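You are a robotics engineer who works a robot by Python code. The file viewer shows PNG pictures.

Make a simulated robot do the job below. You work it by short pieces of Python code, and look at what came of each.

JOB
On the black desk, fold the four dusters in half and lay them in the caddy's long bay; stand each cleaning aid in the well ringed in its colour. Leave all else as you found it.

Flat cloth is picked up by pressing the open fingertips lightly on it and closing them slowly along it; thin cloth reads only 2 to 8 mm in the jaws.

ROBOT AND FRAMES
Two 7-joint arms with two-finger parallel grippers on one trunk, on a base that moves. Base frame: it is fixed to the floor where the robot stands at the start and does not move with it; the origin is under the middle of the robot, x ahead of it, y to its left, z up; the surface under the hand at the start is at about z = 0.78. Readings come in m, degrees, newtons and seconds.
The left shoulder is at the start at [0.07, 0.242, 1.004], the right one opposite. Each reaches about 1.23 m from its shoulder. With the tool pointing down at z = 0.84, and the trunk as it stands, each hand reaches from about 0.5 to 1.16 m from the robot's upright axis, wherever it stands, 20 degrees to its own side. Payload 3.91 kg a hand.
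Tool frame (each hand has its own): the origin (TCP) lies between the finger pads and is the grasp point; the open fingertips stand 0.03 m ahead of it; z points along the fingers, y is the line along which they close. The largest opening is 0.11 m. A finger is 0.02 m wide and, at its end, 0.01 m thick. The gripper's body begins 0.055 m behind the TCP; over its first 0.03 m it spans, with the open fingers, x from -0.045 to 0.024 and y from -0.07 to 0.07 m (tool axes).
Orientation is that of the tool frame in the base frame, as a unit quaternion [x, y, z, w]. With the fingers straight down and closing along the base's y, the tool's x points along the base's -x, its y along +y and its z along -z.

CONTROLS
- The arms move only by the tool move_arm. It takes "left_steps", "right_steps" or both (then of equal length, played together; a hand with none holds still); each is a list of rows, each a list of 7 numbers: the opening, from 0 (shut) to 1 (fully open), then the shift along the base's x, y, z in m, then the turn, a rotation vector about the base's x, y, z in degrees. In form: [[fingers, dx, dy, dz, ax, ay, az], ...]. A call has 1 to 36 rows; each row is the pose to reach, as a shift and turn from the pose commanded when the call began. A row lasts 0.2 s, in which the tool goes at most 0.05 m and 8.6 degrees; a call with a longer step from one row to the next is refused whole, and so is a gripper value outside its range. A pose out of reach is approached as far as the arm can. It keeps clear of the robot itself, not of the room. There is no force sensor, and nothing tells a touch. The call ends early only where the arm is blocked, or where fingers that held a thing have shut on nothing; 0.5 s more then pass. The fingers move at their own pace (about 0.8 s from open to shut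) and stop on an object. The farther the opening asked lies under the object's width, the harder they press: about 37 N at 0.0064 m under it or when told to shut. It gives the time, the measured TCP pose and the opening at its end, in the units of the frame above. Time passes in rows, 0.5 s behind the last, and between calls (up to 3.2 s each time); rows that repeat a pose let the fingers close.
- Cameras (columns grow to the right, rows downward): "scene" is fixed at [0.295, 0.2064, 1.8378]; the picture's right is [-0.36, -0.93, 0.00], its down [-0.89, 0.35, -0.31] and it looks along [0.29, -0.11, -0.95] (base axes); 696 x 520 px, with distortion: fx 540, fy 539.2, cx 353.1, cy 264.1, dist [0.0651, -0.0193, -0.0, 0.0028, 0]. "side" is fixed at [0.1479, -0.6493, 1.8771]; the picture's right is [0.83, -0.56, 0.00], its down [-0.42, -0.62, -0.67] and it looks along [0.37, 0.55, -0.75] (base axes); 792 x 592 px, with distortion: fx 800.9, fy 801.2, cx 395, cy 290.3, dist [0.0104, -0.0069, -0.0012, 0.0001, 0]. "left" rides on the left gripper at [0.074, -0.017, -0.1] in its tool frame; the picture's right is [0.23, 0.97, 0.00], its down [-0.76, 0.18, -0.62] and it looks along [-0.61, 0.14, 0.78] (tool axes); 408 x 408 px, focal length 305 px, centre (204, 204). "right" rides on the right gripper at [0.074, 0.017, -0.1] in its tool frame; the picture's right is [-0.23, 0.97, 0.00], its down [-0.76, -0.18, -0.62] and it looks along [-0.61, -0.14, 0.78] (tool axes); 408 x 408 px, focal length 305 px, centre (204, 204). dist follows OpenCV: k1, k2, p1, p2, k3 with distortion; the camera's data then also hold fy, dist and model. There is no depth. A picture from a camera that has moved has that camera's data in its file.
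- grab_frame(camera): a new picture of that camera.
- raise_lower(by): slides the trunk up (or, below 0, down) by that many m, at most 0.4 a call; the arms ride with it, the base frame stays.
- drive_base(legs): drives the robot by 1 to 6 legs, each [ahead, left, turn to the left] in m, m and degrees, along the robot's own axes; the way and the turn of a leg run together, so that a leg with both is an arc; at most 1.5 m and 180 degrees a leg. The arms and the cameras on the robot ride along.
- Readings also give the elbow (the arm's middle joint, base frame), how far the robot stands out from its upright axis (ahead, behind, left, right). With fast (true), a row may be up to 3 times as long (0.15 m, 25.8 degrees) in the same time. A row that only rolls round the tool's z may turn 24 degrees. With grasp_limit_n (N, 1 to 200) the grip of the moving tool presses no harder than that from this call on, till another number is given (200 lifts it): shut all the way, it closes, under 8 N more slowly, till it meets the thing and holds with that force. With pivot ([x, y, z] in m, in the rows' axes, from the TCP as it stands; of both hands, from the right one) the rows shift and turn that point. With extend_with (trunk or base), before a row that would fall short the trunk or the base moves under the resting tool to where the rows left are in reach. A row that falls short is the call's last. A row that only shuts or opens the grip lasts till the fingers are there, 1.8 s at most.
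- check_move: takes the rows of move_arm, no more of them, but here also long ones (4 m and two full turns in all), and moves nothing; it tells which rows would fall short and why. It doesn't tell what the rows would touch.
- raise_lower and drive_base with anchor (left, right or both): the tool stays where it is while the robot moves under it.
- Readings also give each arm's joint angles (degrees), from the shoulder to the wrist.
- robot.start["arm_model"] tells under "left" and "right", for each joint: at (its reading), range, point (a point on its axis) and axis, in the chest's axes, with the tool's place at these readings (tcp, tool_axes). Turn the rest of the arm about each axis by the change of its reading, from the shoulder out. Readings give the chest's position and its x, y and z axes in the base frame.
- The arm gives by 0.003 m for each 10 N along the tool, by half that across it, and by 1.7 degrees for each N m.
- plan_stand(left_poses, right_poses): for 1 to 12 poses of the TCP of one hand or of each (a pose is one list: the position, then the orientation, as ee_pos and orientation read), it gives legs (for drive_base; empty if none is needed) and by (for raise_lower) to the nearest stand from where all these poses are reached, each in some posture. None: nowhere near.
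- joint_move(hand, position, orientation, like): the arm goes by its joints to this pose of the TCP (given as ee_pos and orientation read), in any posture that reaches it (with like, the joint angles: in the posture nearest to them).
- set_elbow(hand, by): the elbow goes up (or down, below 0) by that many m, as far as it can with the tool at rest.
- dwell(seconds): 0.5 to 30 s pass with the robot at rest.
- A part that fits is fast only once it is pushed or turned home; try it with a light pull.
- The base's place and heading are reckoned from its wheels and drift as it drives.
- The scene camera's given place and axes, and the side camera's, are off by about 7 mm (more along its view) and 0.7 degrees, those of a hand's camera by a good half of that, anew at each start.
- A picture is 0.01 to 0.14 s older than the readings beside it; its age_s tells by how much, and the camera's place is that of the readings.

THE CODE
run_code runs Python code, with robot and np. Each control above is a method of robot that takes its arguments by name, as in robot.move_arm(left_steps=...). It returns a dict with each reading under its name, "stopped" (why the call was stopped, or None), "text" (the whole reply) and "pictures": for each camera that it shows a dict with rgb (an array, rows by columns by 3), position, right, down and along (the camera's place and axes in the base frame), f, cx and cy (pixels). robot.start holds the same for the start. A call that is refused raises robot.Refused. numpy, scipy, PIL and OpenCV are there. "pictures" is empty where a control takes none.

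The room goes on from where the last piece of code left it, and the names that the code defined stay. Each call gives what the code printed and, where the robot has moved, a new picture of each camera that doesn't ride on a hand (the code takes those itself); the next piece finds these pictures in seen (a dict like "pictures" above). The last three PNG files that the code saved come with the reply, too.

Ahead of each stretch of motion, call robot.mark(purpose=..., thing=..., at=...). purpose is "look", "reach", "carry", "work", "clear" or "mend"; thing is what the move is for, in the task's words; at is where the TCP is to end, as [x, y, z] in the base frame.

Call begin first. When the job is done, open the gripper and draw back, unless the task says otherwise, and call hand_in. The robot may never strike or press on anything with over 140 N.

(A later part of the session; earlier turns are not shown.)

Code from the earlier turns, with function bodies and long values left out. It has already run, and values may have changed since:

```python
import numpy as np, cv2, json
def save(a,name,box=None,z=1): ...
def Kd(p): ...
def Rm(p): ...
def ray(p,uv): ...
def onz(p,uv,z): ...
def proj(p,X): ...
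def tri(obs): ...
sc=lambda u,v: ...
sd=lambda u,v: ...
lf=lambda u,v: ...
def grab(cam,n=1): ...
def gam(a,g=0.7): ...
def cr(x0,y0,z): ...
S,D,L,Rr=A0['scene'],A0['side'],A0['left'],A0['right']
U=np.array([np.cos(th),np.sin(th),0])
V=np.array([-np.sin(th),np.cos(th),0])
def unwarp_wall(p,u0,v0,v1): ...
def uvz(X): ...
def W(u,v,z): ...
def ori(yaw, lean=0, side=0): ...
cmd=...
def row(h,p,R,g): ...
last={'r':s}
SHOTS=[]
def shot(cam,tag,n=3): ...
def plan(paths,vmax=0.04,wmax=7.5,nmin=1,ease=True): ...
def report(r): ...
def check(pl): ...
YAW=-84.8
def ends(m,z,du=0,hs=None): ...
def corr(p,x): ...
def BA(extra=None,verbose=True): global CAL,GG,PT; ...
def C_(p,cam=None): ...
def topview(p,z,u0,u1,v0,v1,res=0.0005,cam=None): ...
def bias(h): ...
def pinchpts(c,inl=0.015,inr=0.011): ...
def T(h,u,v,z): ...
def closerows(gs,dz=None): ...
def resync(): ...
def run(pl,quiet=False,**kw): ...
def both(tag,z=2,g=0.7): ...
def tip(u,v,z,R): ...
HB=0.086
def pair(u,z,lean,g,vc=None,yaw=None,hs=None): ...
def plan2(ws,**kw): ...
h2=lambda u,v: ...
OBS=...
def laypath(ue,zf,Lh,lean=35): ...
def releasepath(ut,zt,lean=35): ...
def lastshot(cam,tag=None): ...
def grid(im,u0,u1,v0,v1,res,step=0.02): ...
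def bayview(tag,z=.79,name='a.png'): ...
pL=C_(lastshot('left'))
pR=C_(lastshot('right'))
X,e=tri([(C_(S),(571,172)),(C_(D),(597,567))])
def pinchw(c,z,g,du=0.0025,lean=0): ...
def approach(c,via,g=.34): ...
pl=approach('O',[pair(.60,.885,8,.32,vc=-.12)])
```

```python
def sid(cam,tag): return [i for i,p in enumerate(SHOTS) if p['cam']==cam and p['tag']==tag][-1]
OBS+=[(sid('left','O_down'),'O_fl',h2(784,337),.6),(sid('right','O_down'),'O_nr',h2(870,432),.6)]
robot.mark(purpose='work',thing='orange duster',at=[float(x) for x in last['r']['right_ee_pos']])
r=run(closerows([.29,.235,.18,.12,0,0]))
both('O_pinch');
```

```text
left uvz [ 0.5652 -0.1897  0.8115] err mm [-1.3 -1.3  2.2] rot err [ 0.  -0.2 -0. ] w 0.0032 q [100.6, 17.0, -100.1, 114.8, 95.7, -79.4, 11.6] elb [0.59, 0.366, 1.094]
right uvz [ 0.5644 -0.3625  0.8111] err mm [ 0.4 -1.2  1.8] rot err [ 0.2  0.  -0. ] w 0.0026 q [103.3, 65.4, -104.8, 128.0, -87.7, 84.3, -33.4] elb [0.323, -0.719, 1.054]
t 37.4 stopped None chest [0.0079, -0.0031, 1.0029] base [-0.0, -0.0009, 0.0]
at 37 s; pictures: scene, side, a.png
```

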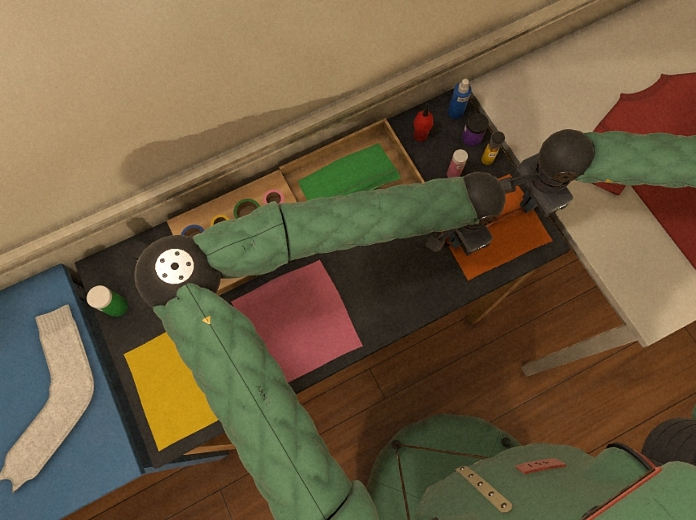

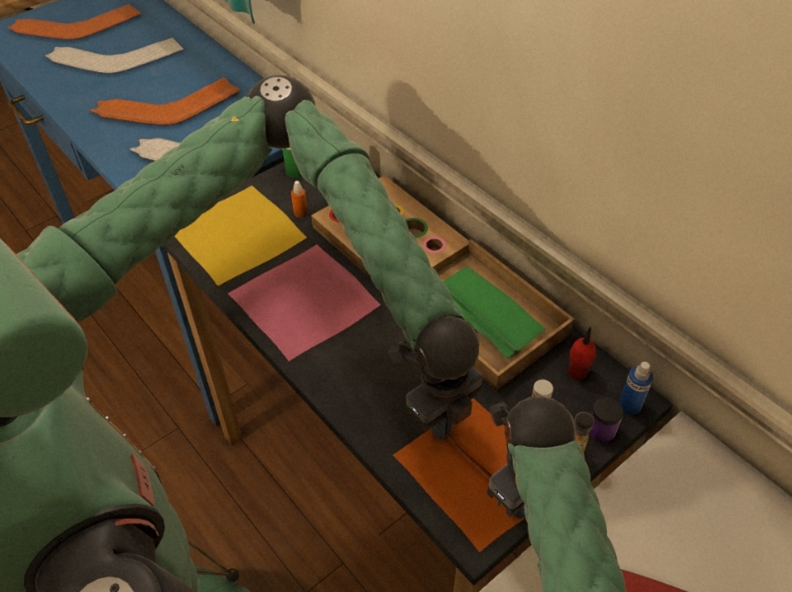

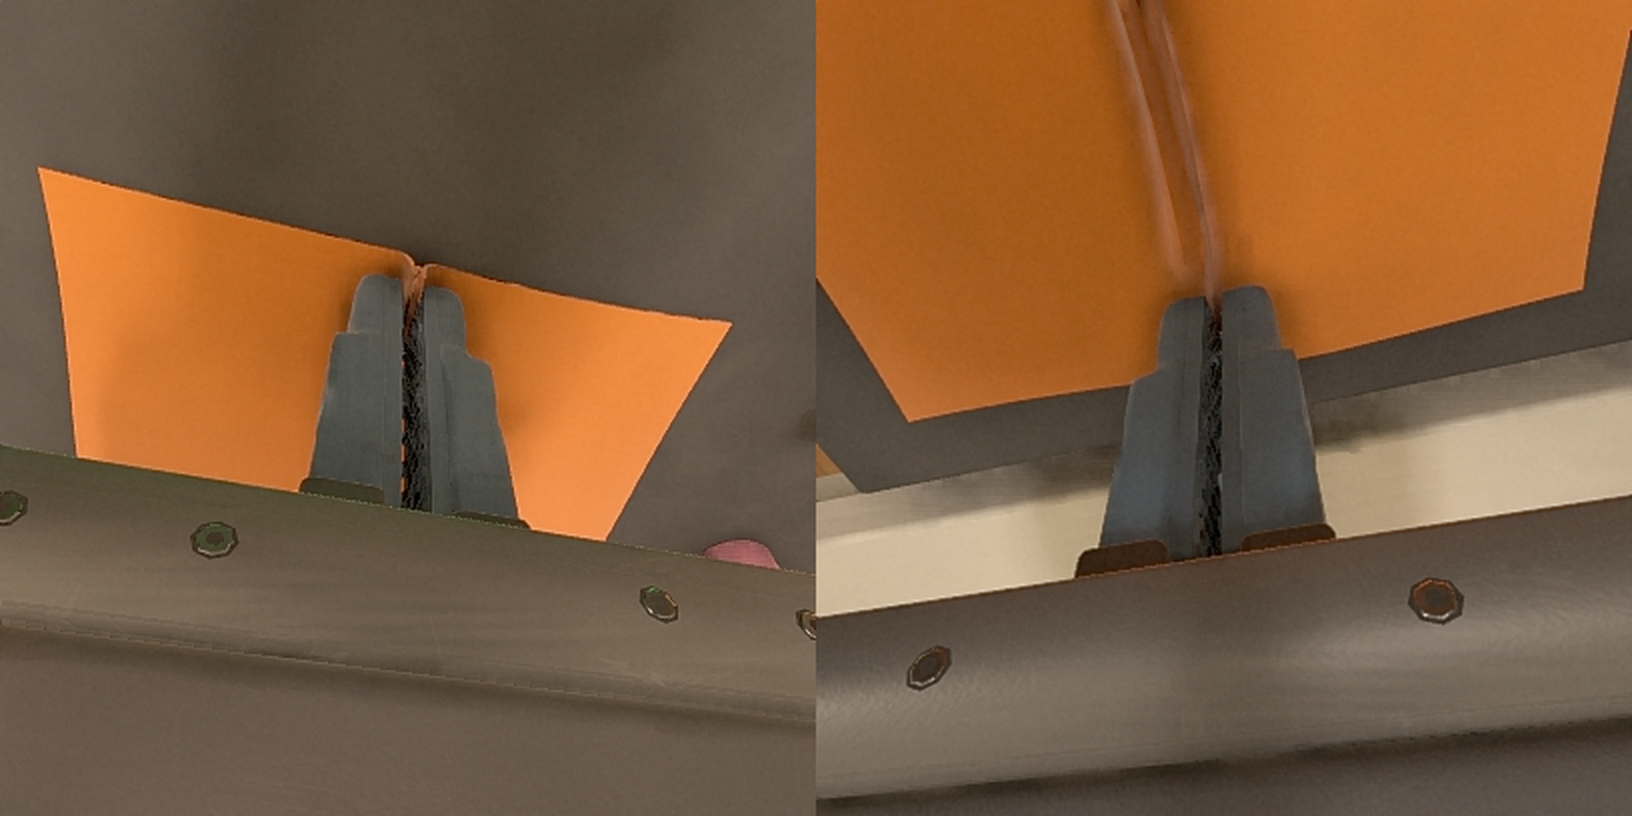

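```python
def cat(*pls): return {h:sum([p[h] for p in pls],[]) for h in pls[0]}
def plan_from(start,paths,**kw):
    sv={h:list(cmd[h]) for h in cmd}
    for h in start: cmd[h]=list(start[h][-1])
    try: return plan(paths,**kw)
    finally: cmd.update(sv)
def carry_lay(c,via,ue,zf,Lh=.083,zend=.018):
    global HB
    a,b=pinchpts(c); HB=np.linalg.norm(a-b)/2
    lp=laypath(ue,zf,Lh); lp[-1]=pair(ue-Lh-.003,zf+zend,35,0); lp[-2]=pair(ue-.014-.6*Lh,zf+.44*Lh,35,0)
    ws=[pinchw(c,.83,0),pinchw(c,.88,0)]+via()+[pair(.79,zf+Lh+.04,26,0),lp[0]]
    p1=plan2(ws,vmax=0.027)
    p2=plan_from(p1,{'left':[w[0] for w in lp[1:]],'right':[w[1] for w in lp[1:]]},vmax=0.014,wmax=4)
    return cat(p1,p2)
pl=carry_lay('O',lambda:[pair(.585,.915,3,0,vc=-.19),pair(.66,.928,12,0,vc=-.085)],.847,.791)
print(len(pl['left']),check(pl))
for w in pl['right']: print(uvz(w[0]+w[1].apply([0,0,.03])),end=' ')
```

```text
30 every row is in reach
[ 0.564  -0.3613  0.7896] [ 0.564  -0.3613  0.8103] [ 0.564  -0.3613  0.8365] [ 0.564  -0.3613  0.8652] [ 0.5642 -0.3601  0.8844] [ 0.5679 -0.3431  0.8969] [ 0.5746 -0.3142  0.9067] [ 0.5825 -0.2844  0.9135] [ 0.5912 -0.2604  0.9177] [ 0.6038 -0.2355  0.9214] [ 0.6195 -0.2111  0.9245] [ 0.6372 -0.1899  0.9267] [ 0.6556 -0.1741  0.9279] [ 0.6759 -0.1641  0.9277] [ 0.7014 -0.1563  0.9261] [ 0.7298 -0.1503  0.9233] [ 0.7588 -0.1463  0.9194] [ 0.7861 -0.1441  0.9148] [ 0.8106 -0.1433  0.9066] [ 0.8297 -0.1434  0.8958] [ 0.839  -0.1439  0.89  ] [ 0.8376 -0.1439  0.8843] [ 0.8328 -0.1439  0.8737] [ 0.8224 -0.1439  0.8626] [ 0.81   -0.1439  0.8525] [ 0.7986 -0.1439  0.8418] [ 0.7872 -0.1439  0.8311] [ 0.7755 -0.1439  0.8209] [ 0.7659 -0.1439  0.8129] [ 0.761  -0.1439  0.809 ]
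at 37 s; pictures: scene, side
```

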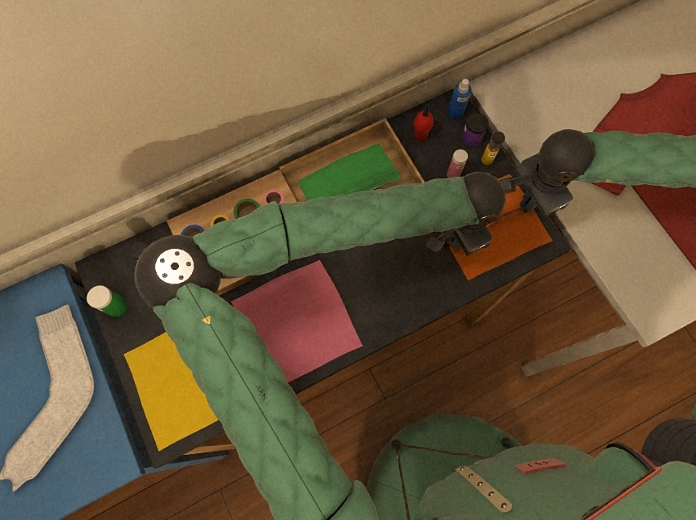

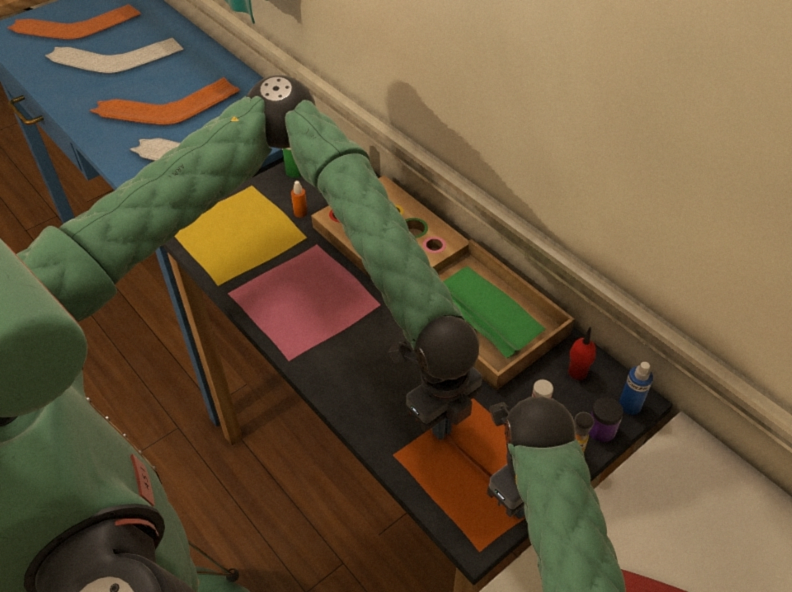

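```python
robot.mark(purpose='carry',thing='orange duster',at=[float(x) for x in pl['right'][-1][0]])
r=run(pl)
both('O_laid');
```

```text
left uvz [0.7424 0.0286 0.8333] err mm [-1.4 -0.4 -0.3] rot err [ 0.1 -0.2 -0. ] w 0.0032 q [102.2, 41.1, -105.1, 122.5, 57.7, -78.8, 2.9] elb [0.493, 0.571, 1.086]
right uvz [ 0.7435 -0.1443  0.8329] err mm [-0.3 -0.4 -0.7] rot err [ 0.2 -0.1 -0. ] w 0.0026 q [101.8, 38.7, -104.7, 119.4, -121.6, 71.4, -7.4] elb [0.507, -0.553, 1.086]
t 43.9 stopped None chest [0.0099, 0.0001, 1.0037] base [-0.0, -0.0009, 0.0]
at 44 s; pictures: scene, side, a.png
```

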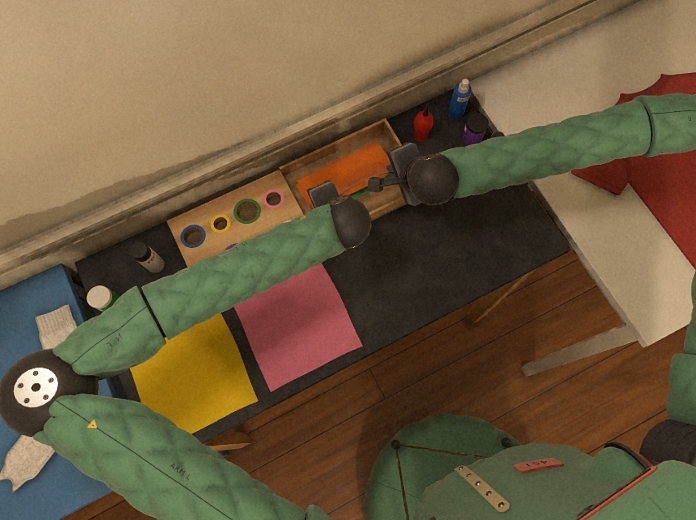

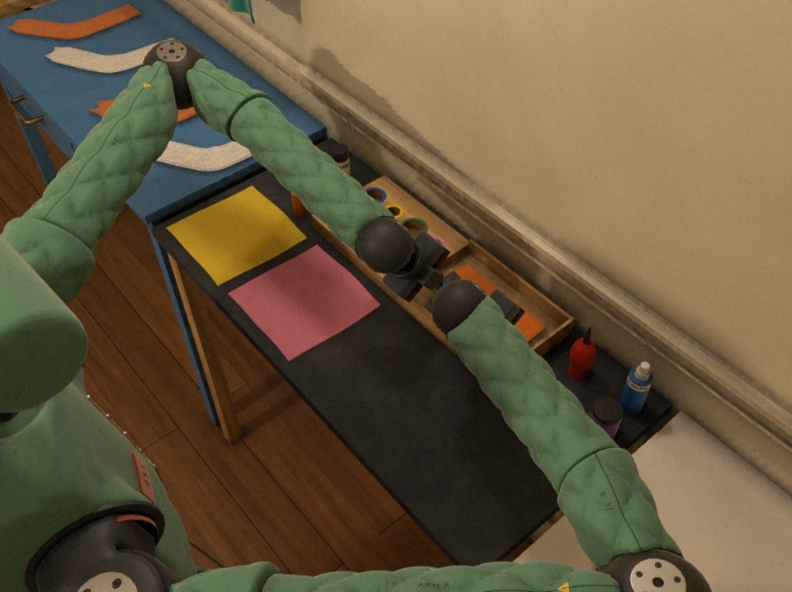

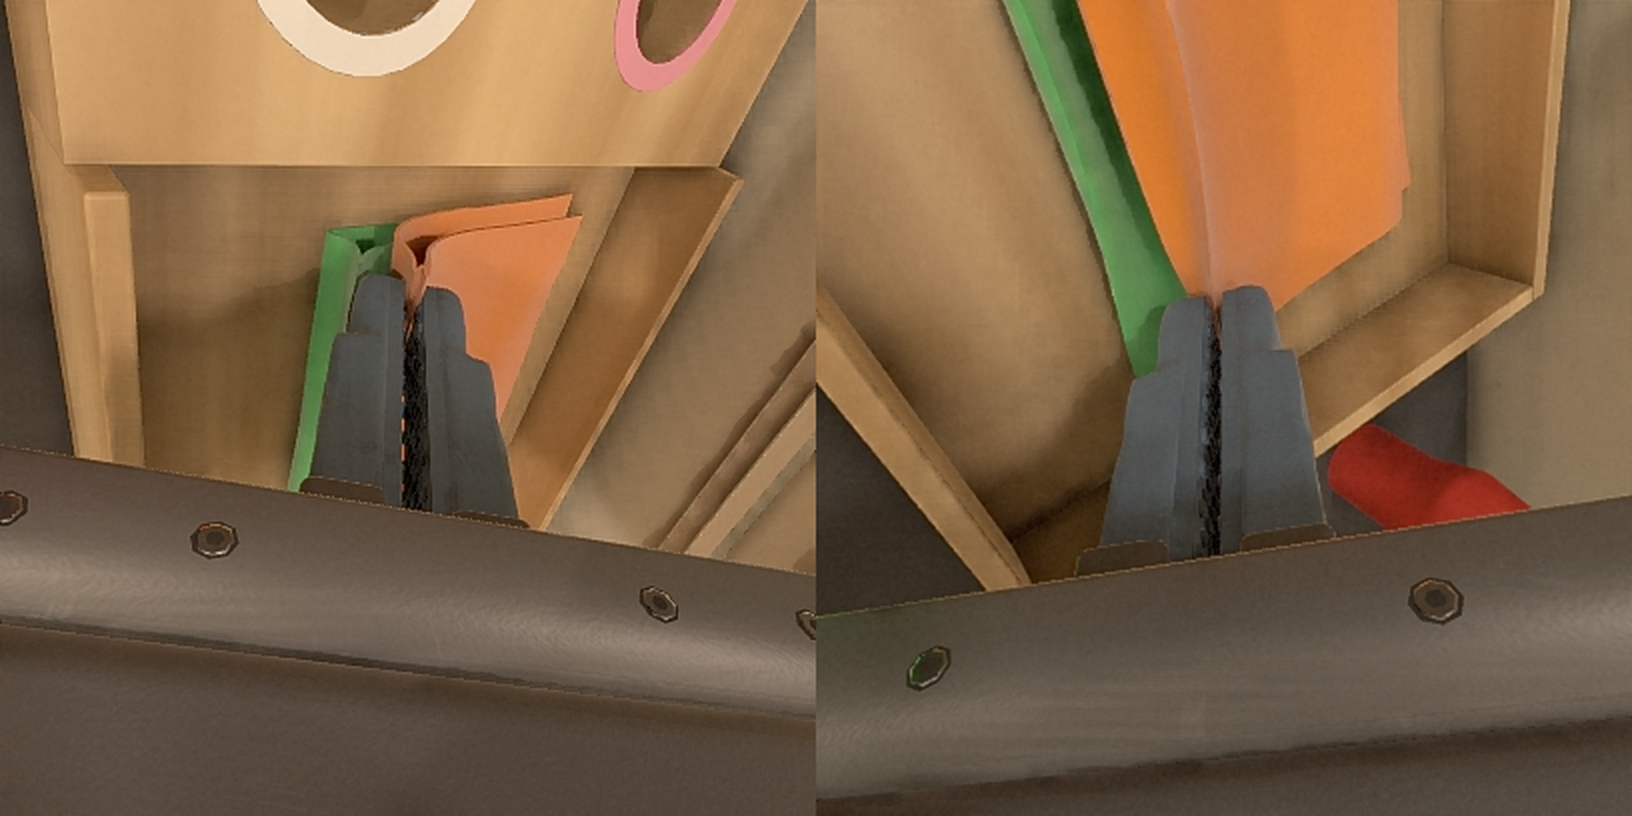

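```python
def releasepath(ut,zt,lean=35):
    ws=[pair(ut,zt,lean,.19),pair(ut-.003,zt+.001,lean,.19),pair(ut-.011,zt+.005,lean,.19),pair(ut-.020,zt+.016,lean,.2),pair(ut-.031,zt+.036,lean-2,.22),pair(ut-.045,zt+.058,lean-7,.25),pair(ut-.062,zt+.074,lean-13,.28)]
    return {'left':[w[0] for w in ws],'right':[w[1] for w in ws]}
rp=releasepath(.761,.809)
robot.mark(purpose='clear',thing='orange duster',at=[float(x) for x in rp['right'][-1][0]])
r=run(rp,quiet=True)
both('O_rel',z=2); import shutil; shutil.copy('a.png','b.png')
assert not r['stopped']
pl=approach('P',[pair(.60,.88,8,.32,vc=.02)]); print(len(pl['left']),check(pl))
robot.mark(purpose='reach',thing='pink duster',at=[float(x) for x in pl['right'][-1][0]])
r=run(pl)
both('P_down');
```

```text
17 every row is in reach
left uvz [0.5631 0.263  0.8115] err mm [-0.9  0.8  2.2] rot err [-0.1 -0.2  0.1] w 0.0365 q [103.2, 72.1, -104.1, 136.0, 91.1, -85.9, -21.3] elb [0.267, 0.746, 1.04]
right uvz [0.5617 0.0913 0.8112] err mm [0.2 0.9 1.9] rot err [-0.1 -0.3  0.2] w 0.0371 q [101.3, 14.4, -100.3, 116.6, -84.2, 78.7, 5.2] elb [0.594, -0.342, 1.101]
t 49.8 stopped None chest [0.0077, 0.0033, 1.0028] base [-0.0, -0.0009, 0.0]
at 50 s; pictures: scene, side, b.png, a.png
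```

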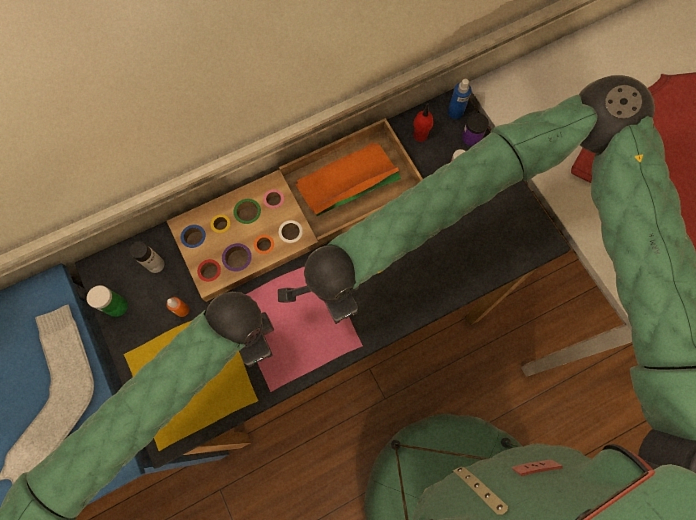

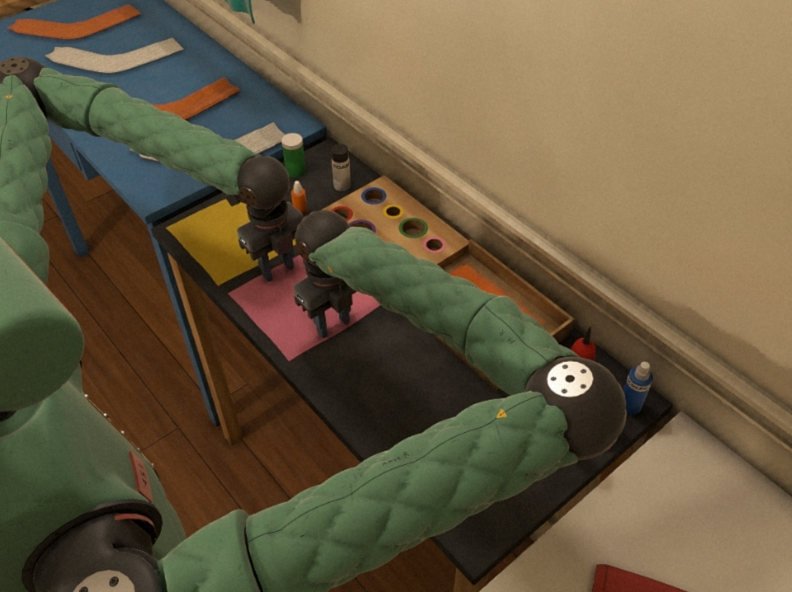

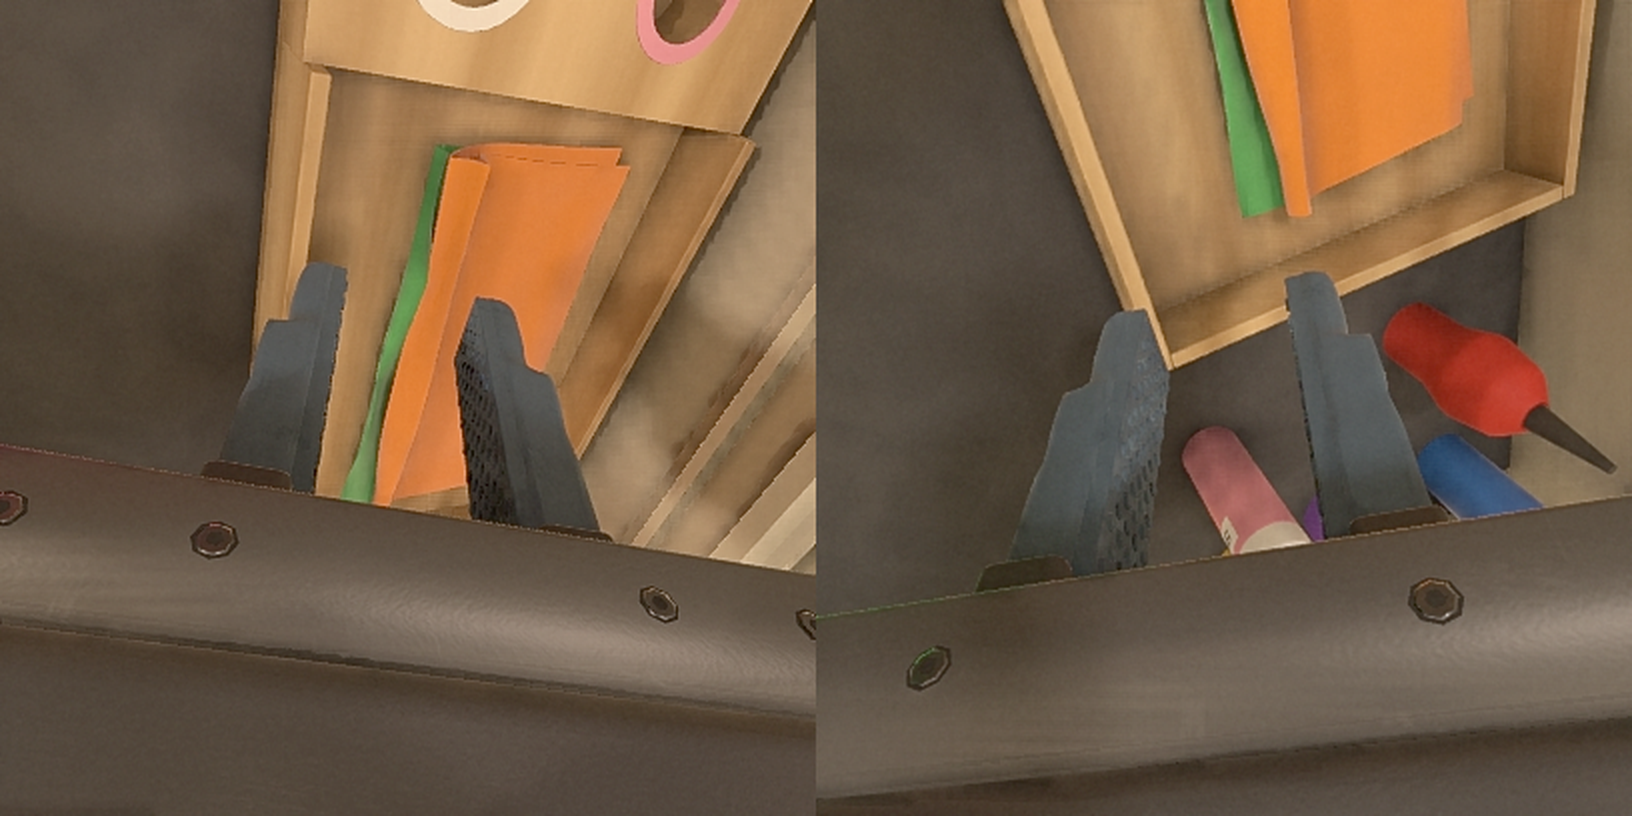

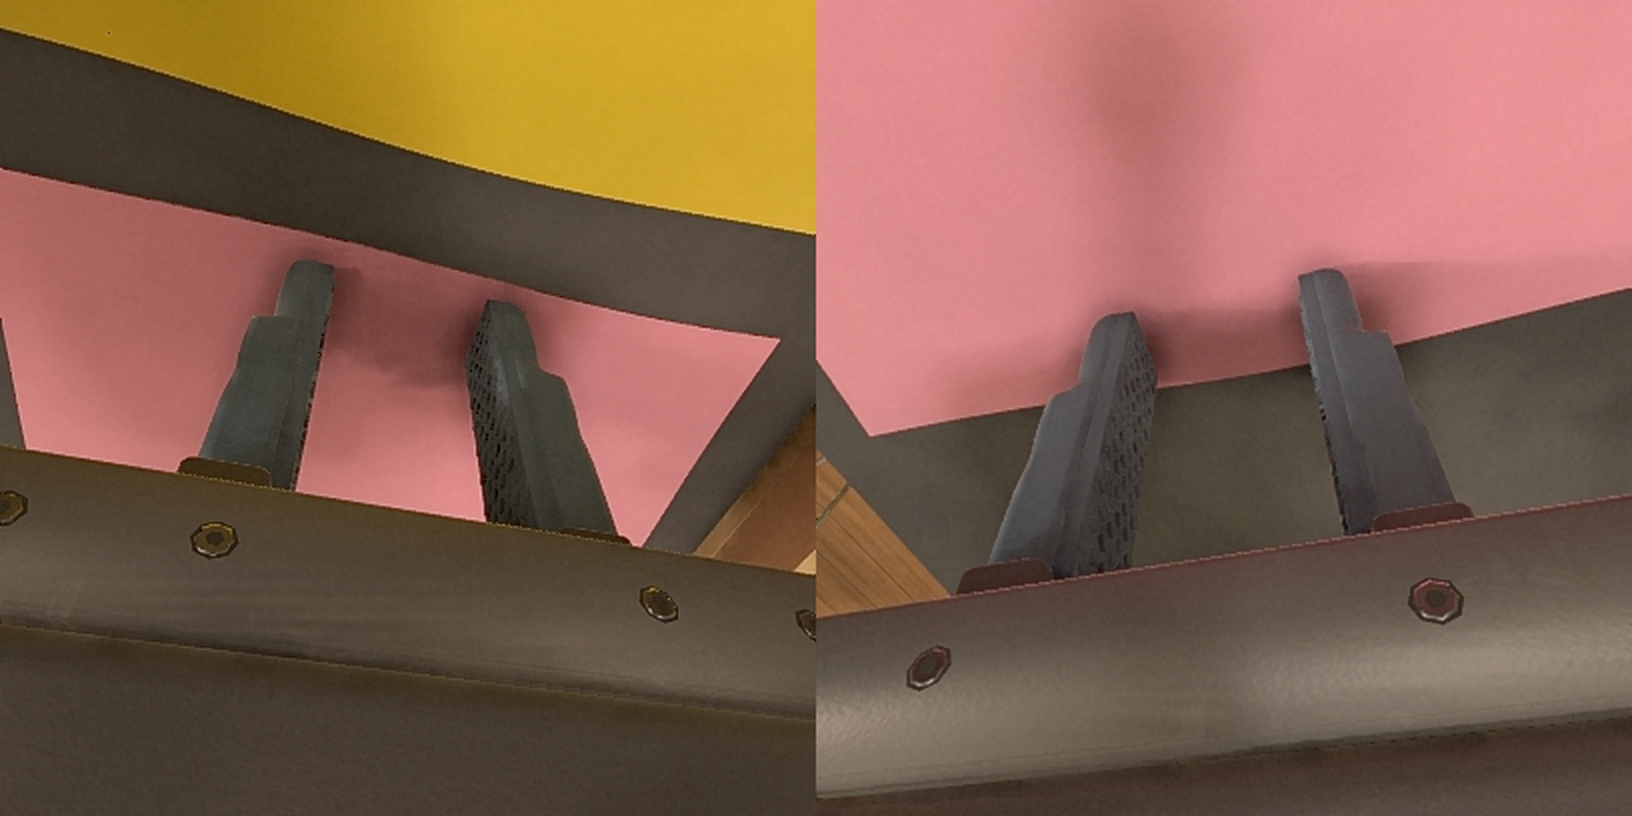

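```python
def onv(p,uv,v):
    o,d=ray(p,uv); return o+d*(v-o@V)/(d@V)
def onu(p,uv,u):
    o,d=ray(p,uv); return o+d*(u-o@U)/(d@U)
pR=C_(lastshot('right','O_rel')); pL=C_(lastshot('left','O_rel'))
print([uvz(onv(pR,h2(*x),-0.159)) for x in[(1287,214),(1311,215),(1312,194),(1244,217)]])
print([uvz(onv(pL,h2(*x),0.043)) for x in[(448,156),(470,160),(490,164),(437,145)]])
OBS+=[(sid('left','P_down'),'P_fl',h2(780,339),.6),(sid('right','P_down'),'P_nr',h2(870,437),.6)]
sP=shot('scene','P_down',4); save(gam(sP['rgb']),'b.png',(270,110,440,250),7)
shot('side','P_down',4)
robot.mark(purpose='work',thing='pink duster',at=[float(x) for x in last['r']['right_ee_pos']])
r=run(closerows([.29,.235,.18,.12,0,0]))
both('P_pinch');
```

```text
[array([ 0.7549, -0.159 ,  0.7996]), array([ 0.7604, -0.159 ,  0.8084]), array([ 0.7705, -0.159 ,  0.7906]), array([ 0.7424, -0.159 ,  0.7871])]
[array([0.743 , 0.043 , 0.8043]), array([0.7514, 0.043 , 0.8058]), array([0.7589, 0.043 , 0.8075]), array([0.7435, 0.043 , 0.7934])]
left uvz [0.5634 0.2626 0.8115] err mm [-0.6  0.5  2.2] rot err [-0.1 -0.2  0.1] w 0.0032 q [103.1, 72.0, -104.0, 136.0, 91.0, -85.9, -21.2] elb [0.268, 0.746, 1.04]
right uvz [0.5615 0.0913 0.8111] err mm [-0.   0.9  1.8] rot err [ 0.1 -0.1 -0.1] w 0.0026 q [101.2, 14.6, -100.1, 116.6, -84.0, 78.5, 5.4] elb [0.5939, -0.343, 1.1]
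t 57.0 stopped None chest [0.0077, 0.0034, 1.0026] base [-0.0, -0.0009, 0.0]
at 57 s; pictures: scene, side, b.png, a.png
```

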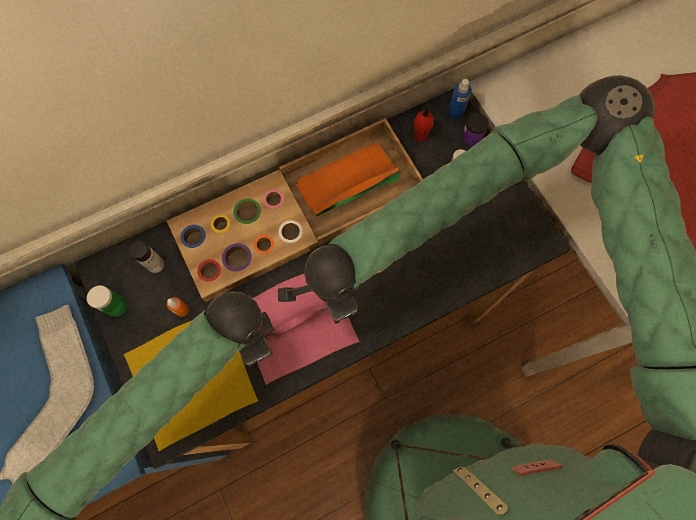

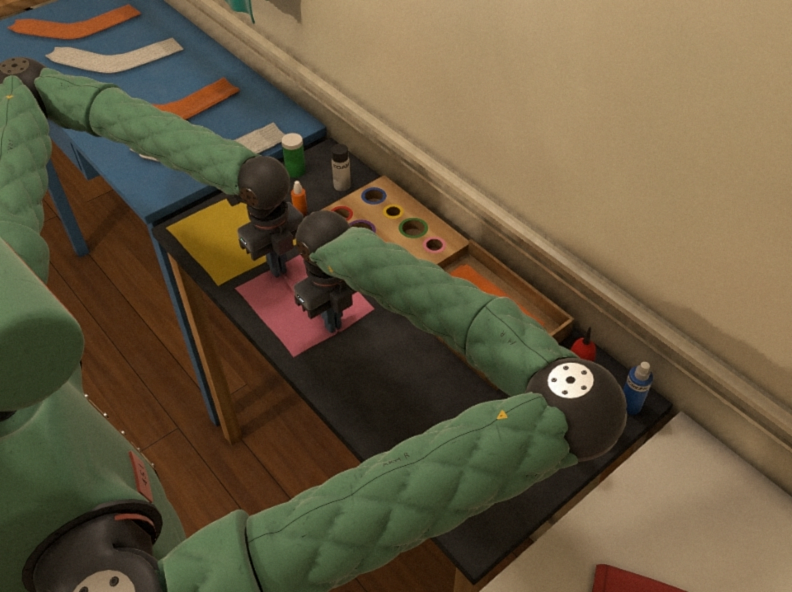

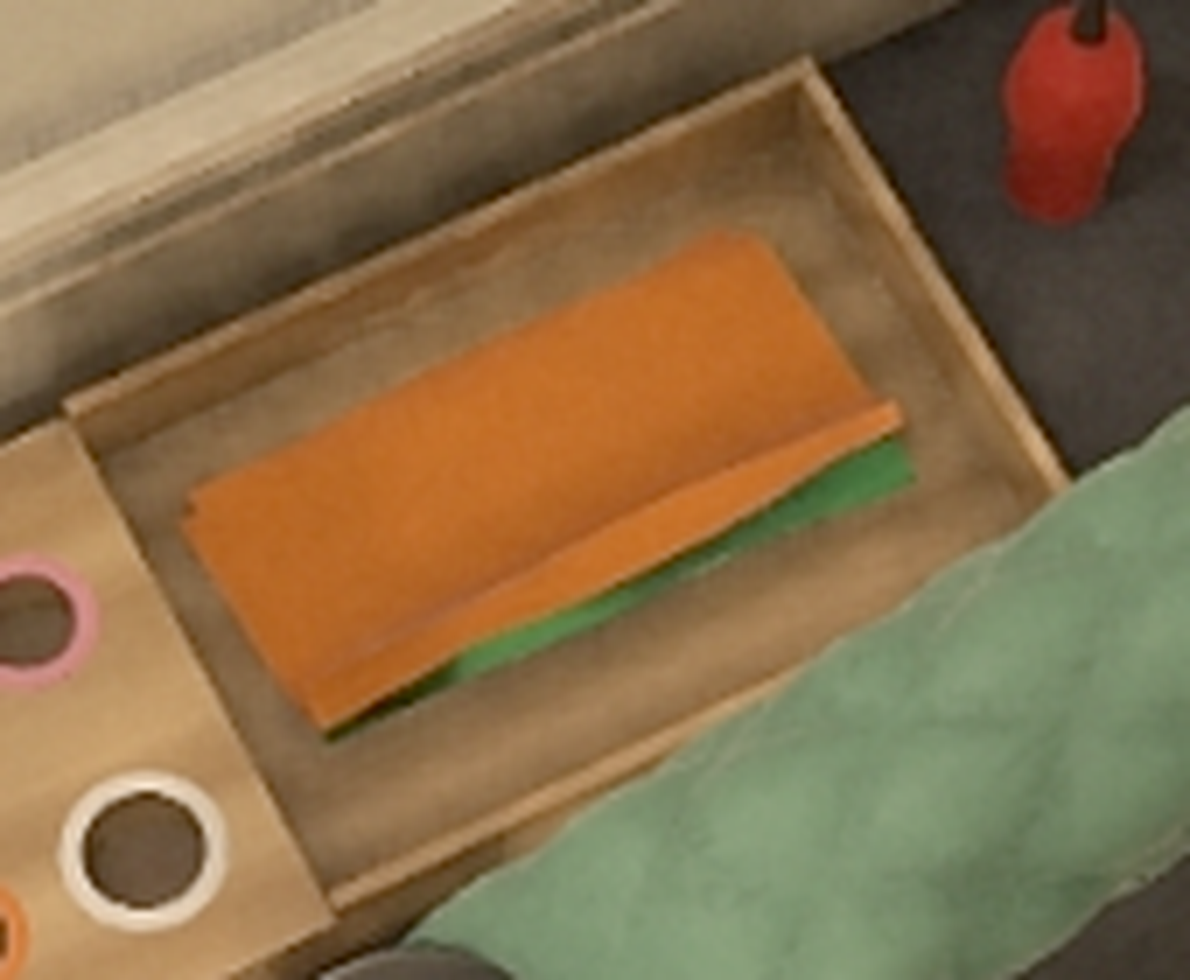

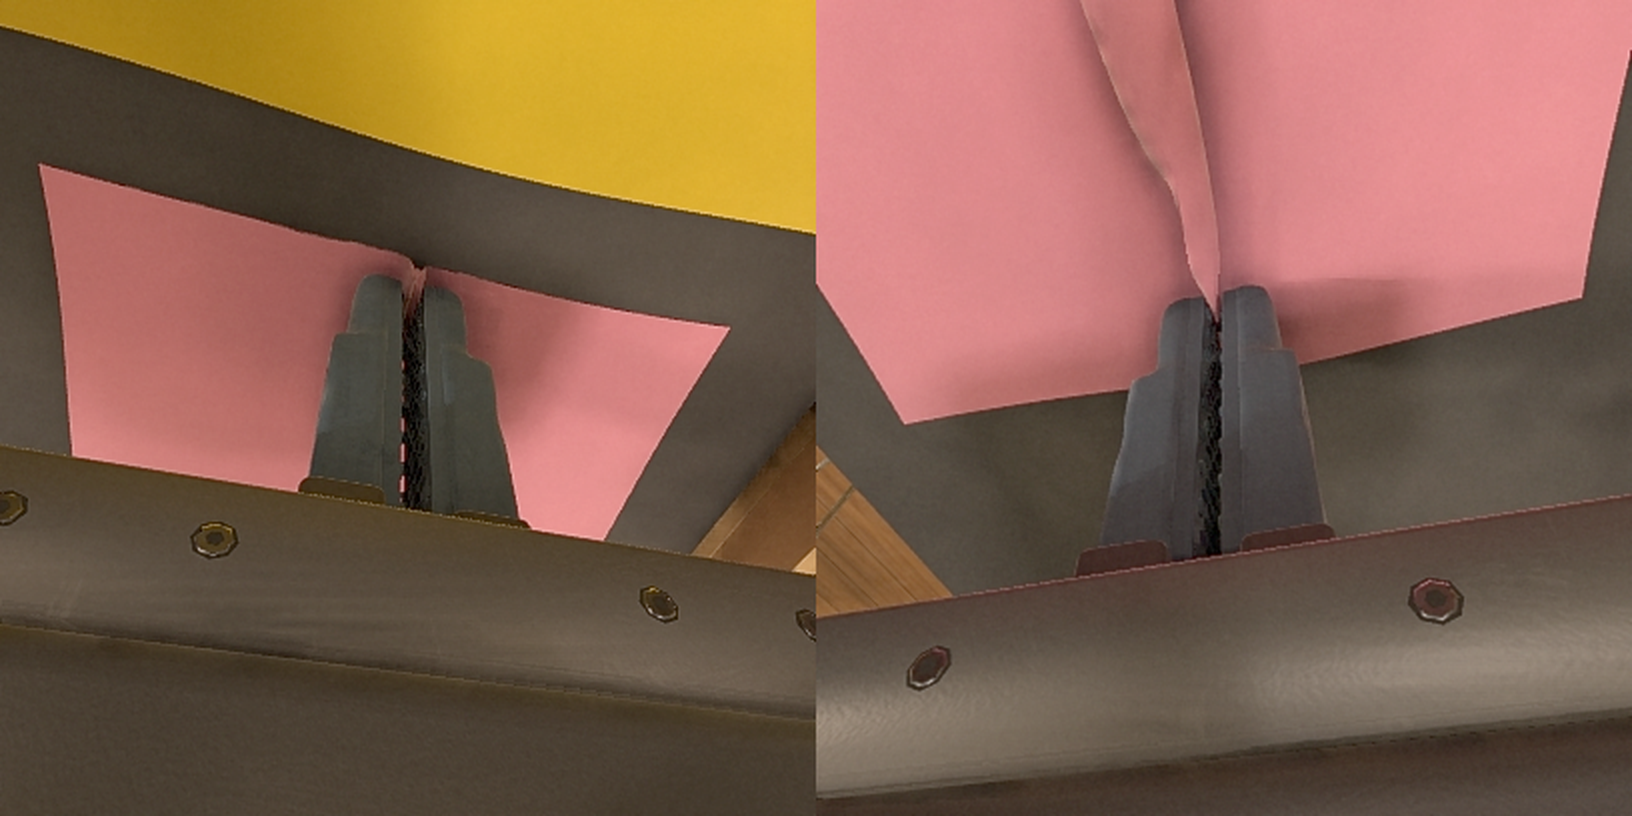

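```python
def carry_lay(c,via,ue,zf,Lh=.083,zend=.018,lean=33):
    global HB
    a,b=pinchpts(c); HB=np.linalg.norm(a-b)/2
    lp=laypath(ue,zf,Lh,lean); lp[-1]=pair(ue-Lh-.003,zf+zend,lean,0); lp[-2]=pair(ue-.016-.6*Lh,zf+.44*Lh,lean,0)
    ws=[pinchw(c,.83,0),pinchw(c,.88,0)]+via()+[pair(ue-.05,zf+Lh+.04,26,0),lp[0]]
    p1=plan2(ws,vmax=0.027)
    p2=plan_from(p1,{'left':[w[0] for w in lp[1:]],'right':[w[1] for w in lp[1:]]},vmax=0.014,wmax=4)
    return cat(p1,p2)
pl=carry_lay('P',lambda:[pair(.59,.917,3,0,vc=.125),pair(.68,.93,14,0,vc=.0)],.828,.794,zend=.017)
t=check(pl); print(len(pl['left']),t); assert 'every row' in t
robot.mark(purpose='carry',thing='pink duster',at=[float(x) for x in pl['right'][-1][0]])
r=run(pl)
both('P_laid');
```

```text
28 every row is in reach
left uvz [0.7245 0.028  0.8362] err mm [-1.2 -0.4  0. ] rot err [ 0.1 -0.2  0. ] w 0.0032 q [103.1, 41.2, -105.1, 124.0, 60.4, -79.5, 3.6] elb [0.492, 0.572, 1.091]
right uvz [ 0.726  -0.1436  0.8351] err mm [ 0.3 -0.2 -1.1] rot err [-0.1 -0.1 -0.1] w 0.0026 q [101.7, 39.2, -103.6, 121.0, -119.3, 73.2, -7.7] elb [0.504, -0.557, 1.084]
t 63.2 stopped None chest [0.0097, 0.0001, 1.0024] base [-0.0, -0.0009, 0.0]
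at 63 s; pictures: scene, side, a.png
```

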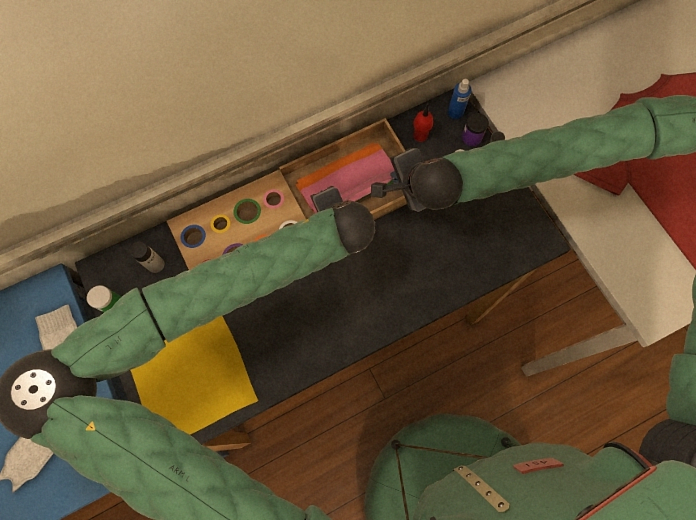

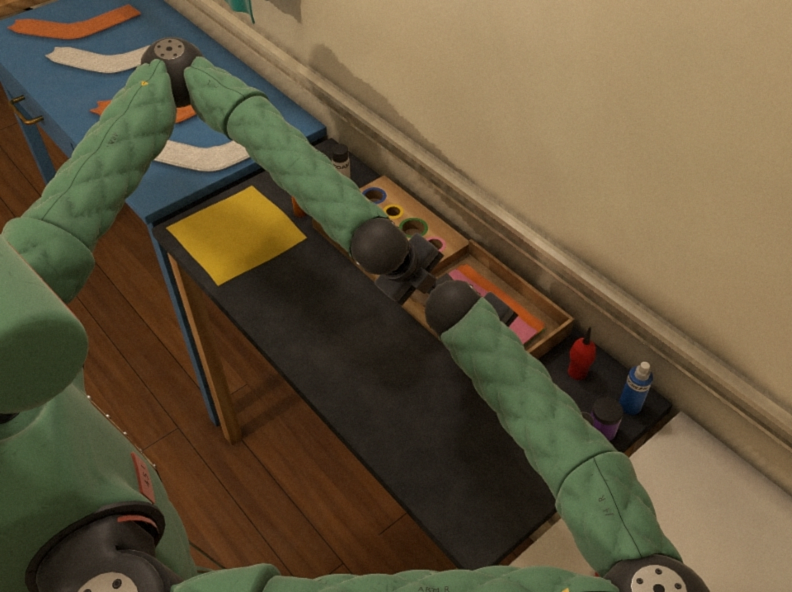

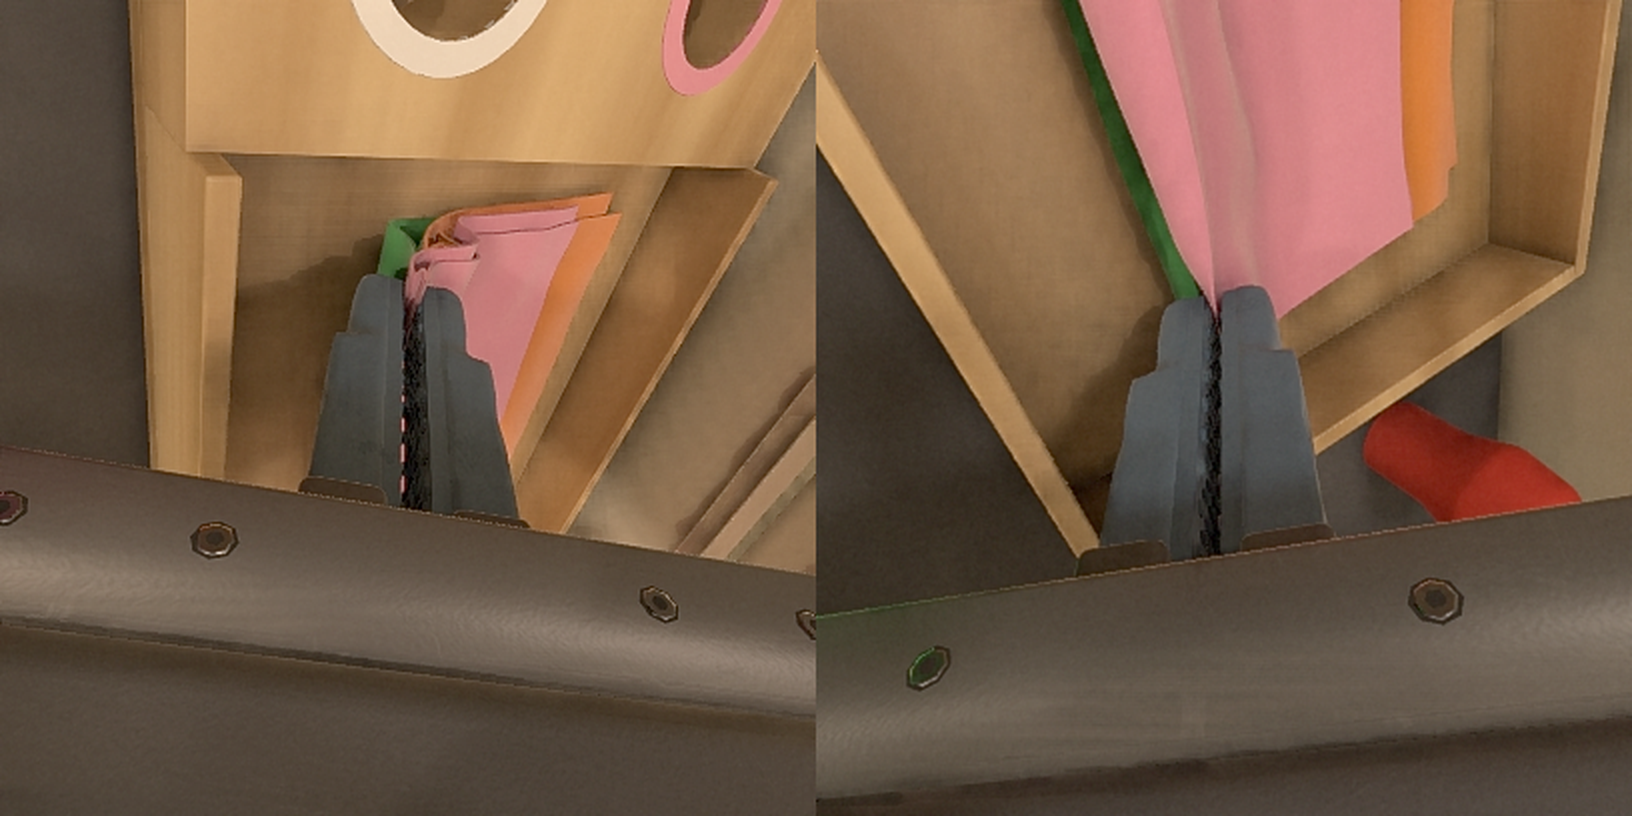

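```python
save(gam(lastshot('left')['rgb']),'a.png',(170,80,330,180),8)
pL=C_(lastshot('left'))
print([uvz(onv(pL,h2(*x),0.043)) for x in[(415,252),(477,246),(478,259),(460,225),(478,231),(579,219),(578,206),(425,240),(440,217),(386,220)]])
```

```text
[array([0.7419, 0.043 , 0.8076]), array([0.7625, 0.043 , 0.8066]), array([0.7578, 0.043 , 0.813 ]), array([0.7657, 0.043 , 0.7947]), array([0.7692, 0.043 , 0.7986]), array([0.8161, 0.043 , 0.7937]), array([0.8253, 0.043 , 0.7843]), array([0.7487, 0.043 , 0.802 ]), array([0.7624, 0.043 , 0.7896]), array([0.744 , 0.043 , 0.7905])]
at 63 s; pictures: a.png
```

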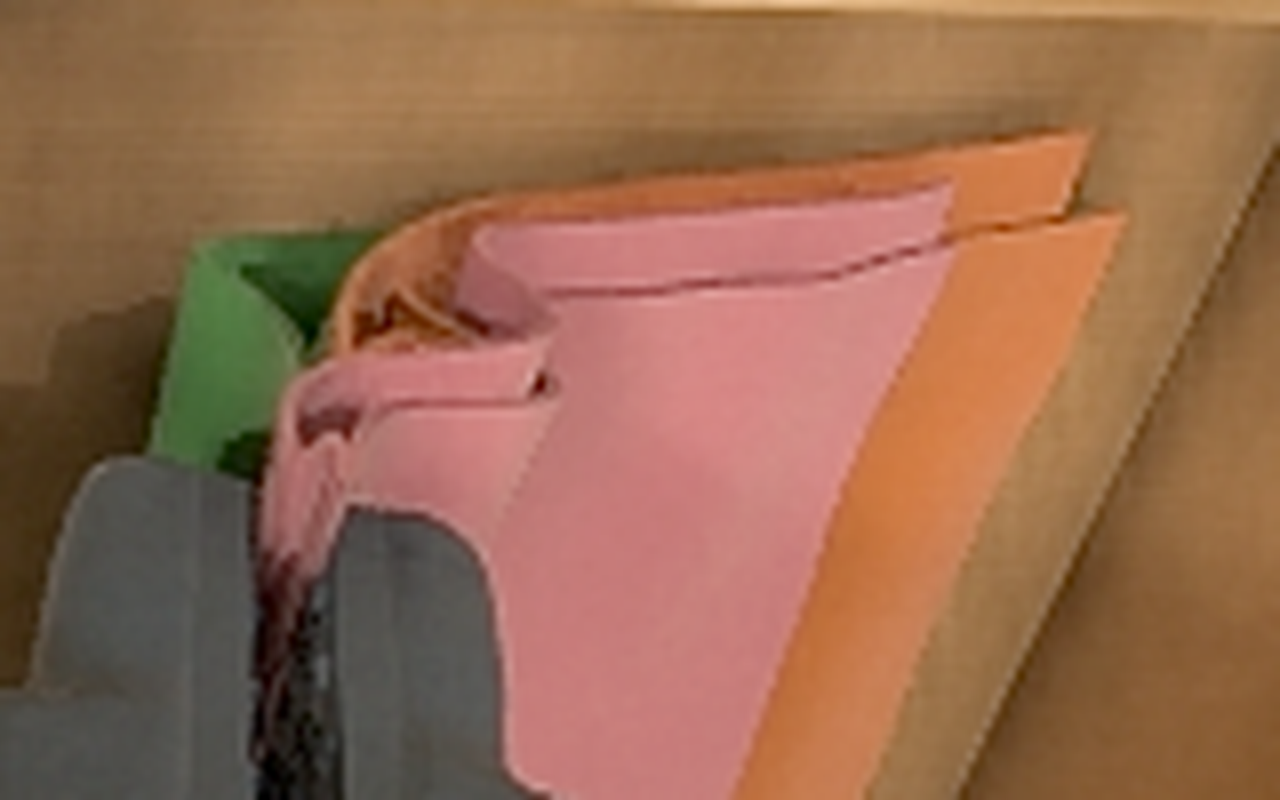

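```python
def releasepath2(ut,zt,lean=30,pre=[]):
    ws=pre+[pair(ut,zt,lean,.17),pair(ut-.002,zt+.001,lean,.17),pair(ut-.008,zt+.006,lean,.17),pair(ut-.015,zt+.018,lean,.18),pair(ut-.025,zt+.038,lean-2,.22),pair(ut-.036,zt+.058,lean-6,.25),pair(ut-.048,zt+.074,lean-11,.28)]
    return {'left':[w[0] for w in ws],'right':[w[1] for w in ws]}
rp=releasepath2(.736,.812,30,pre=[pair(.738,.812,31,0),pair(.736,.812,30,0)])
robot.mark(purpose='clear',thing='pink duster',at=[float(x) for x in rp['right'][-1][0]])
r=run(rp)
both('P_rel')
pl=approach('Y',[pair(.585,.89,6,.32,vc=.08),pair(.565,.875,1,.34,vc=.30)]); print(len(pl['left']),check(pl))
```

```text
left uvz [0.6776 0.0277 0.9141] err mm [-0.6 -0.7 -0.3] rot err [-0.1  0.  -0.2] w 0.0314 q [108.2, 42.0, -98.9, 123.6, 83.5, -84.2, -2.3] elb [0.477, 0.577, 1.131]
right uvz [ 0.6781 -0.144   0.9146] err mm [-0.2 -0.6  0.2] rot err [-0.  -0.1 -0. ] w 0.0304 q [108.1, 39.9, -99.1, 120.8, -95.9, 80.0, -14.3] elb [0.488, -0.561, 1.134]
t 65.8 stopped None chest [0.0095, -0.0, 1.0026] base [-0.0, -0.0009, 0.0]
23 every row is in reach
at 66 s; pictures: scene, side, a.png
```

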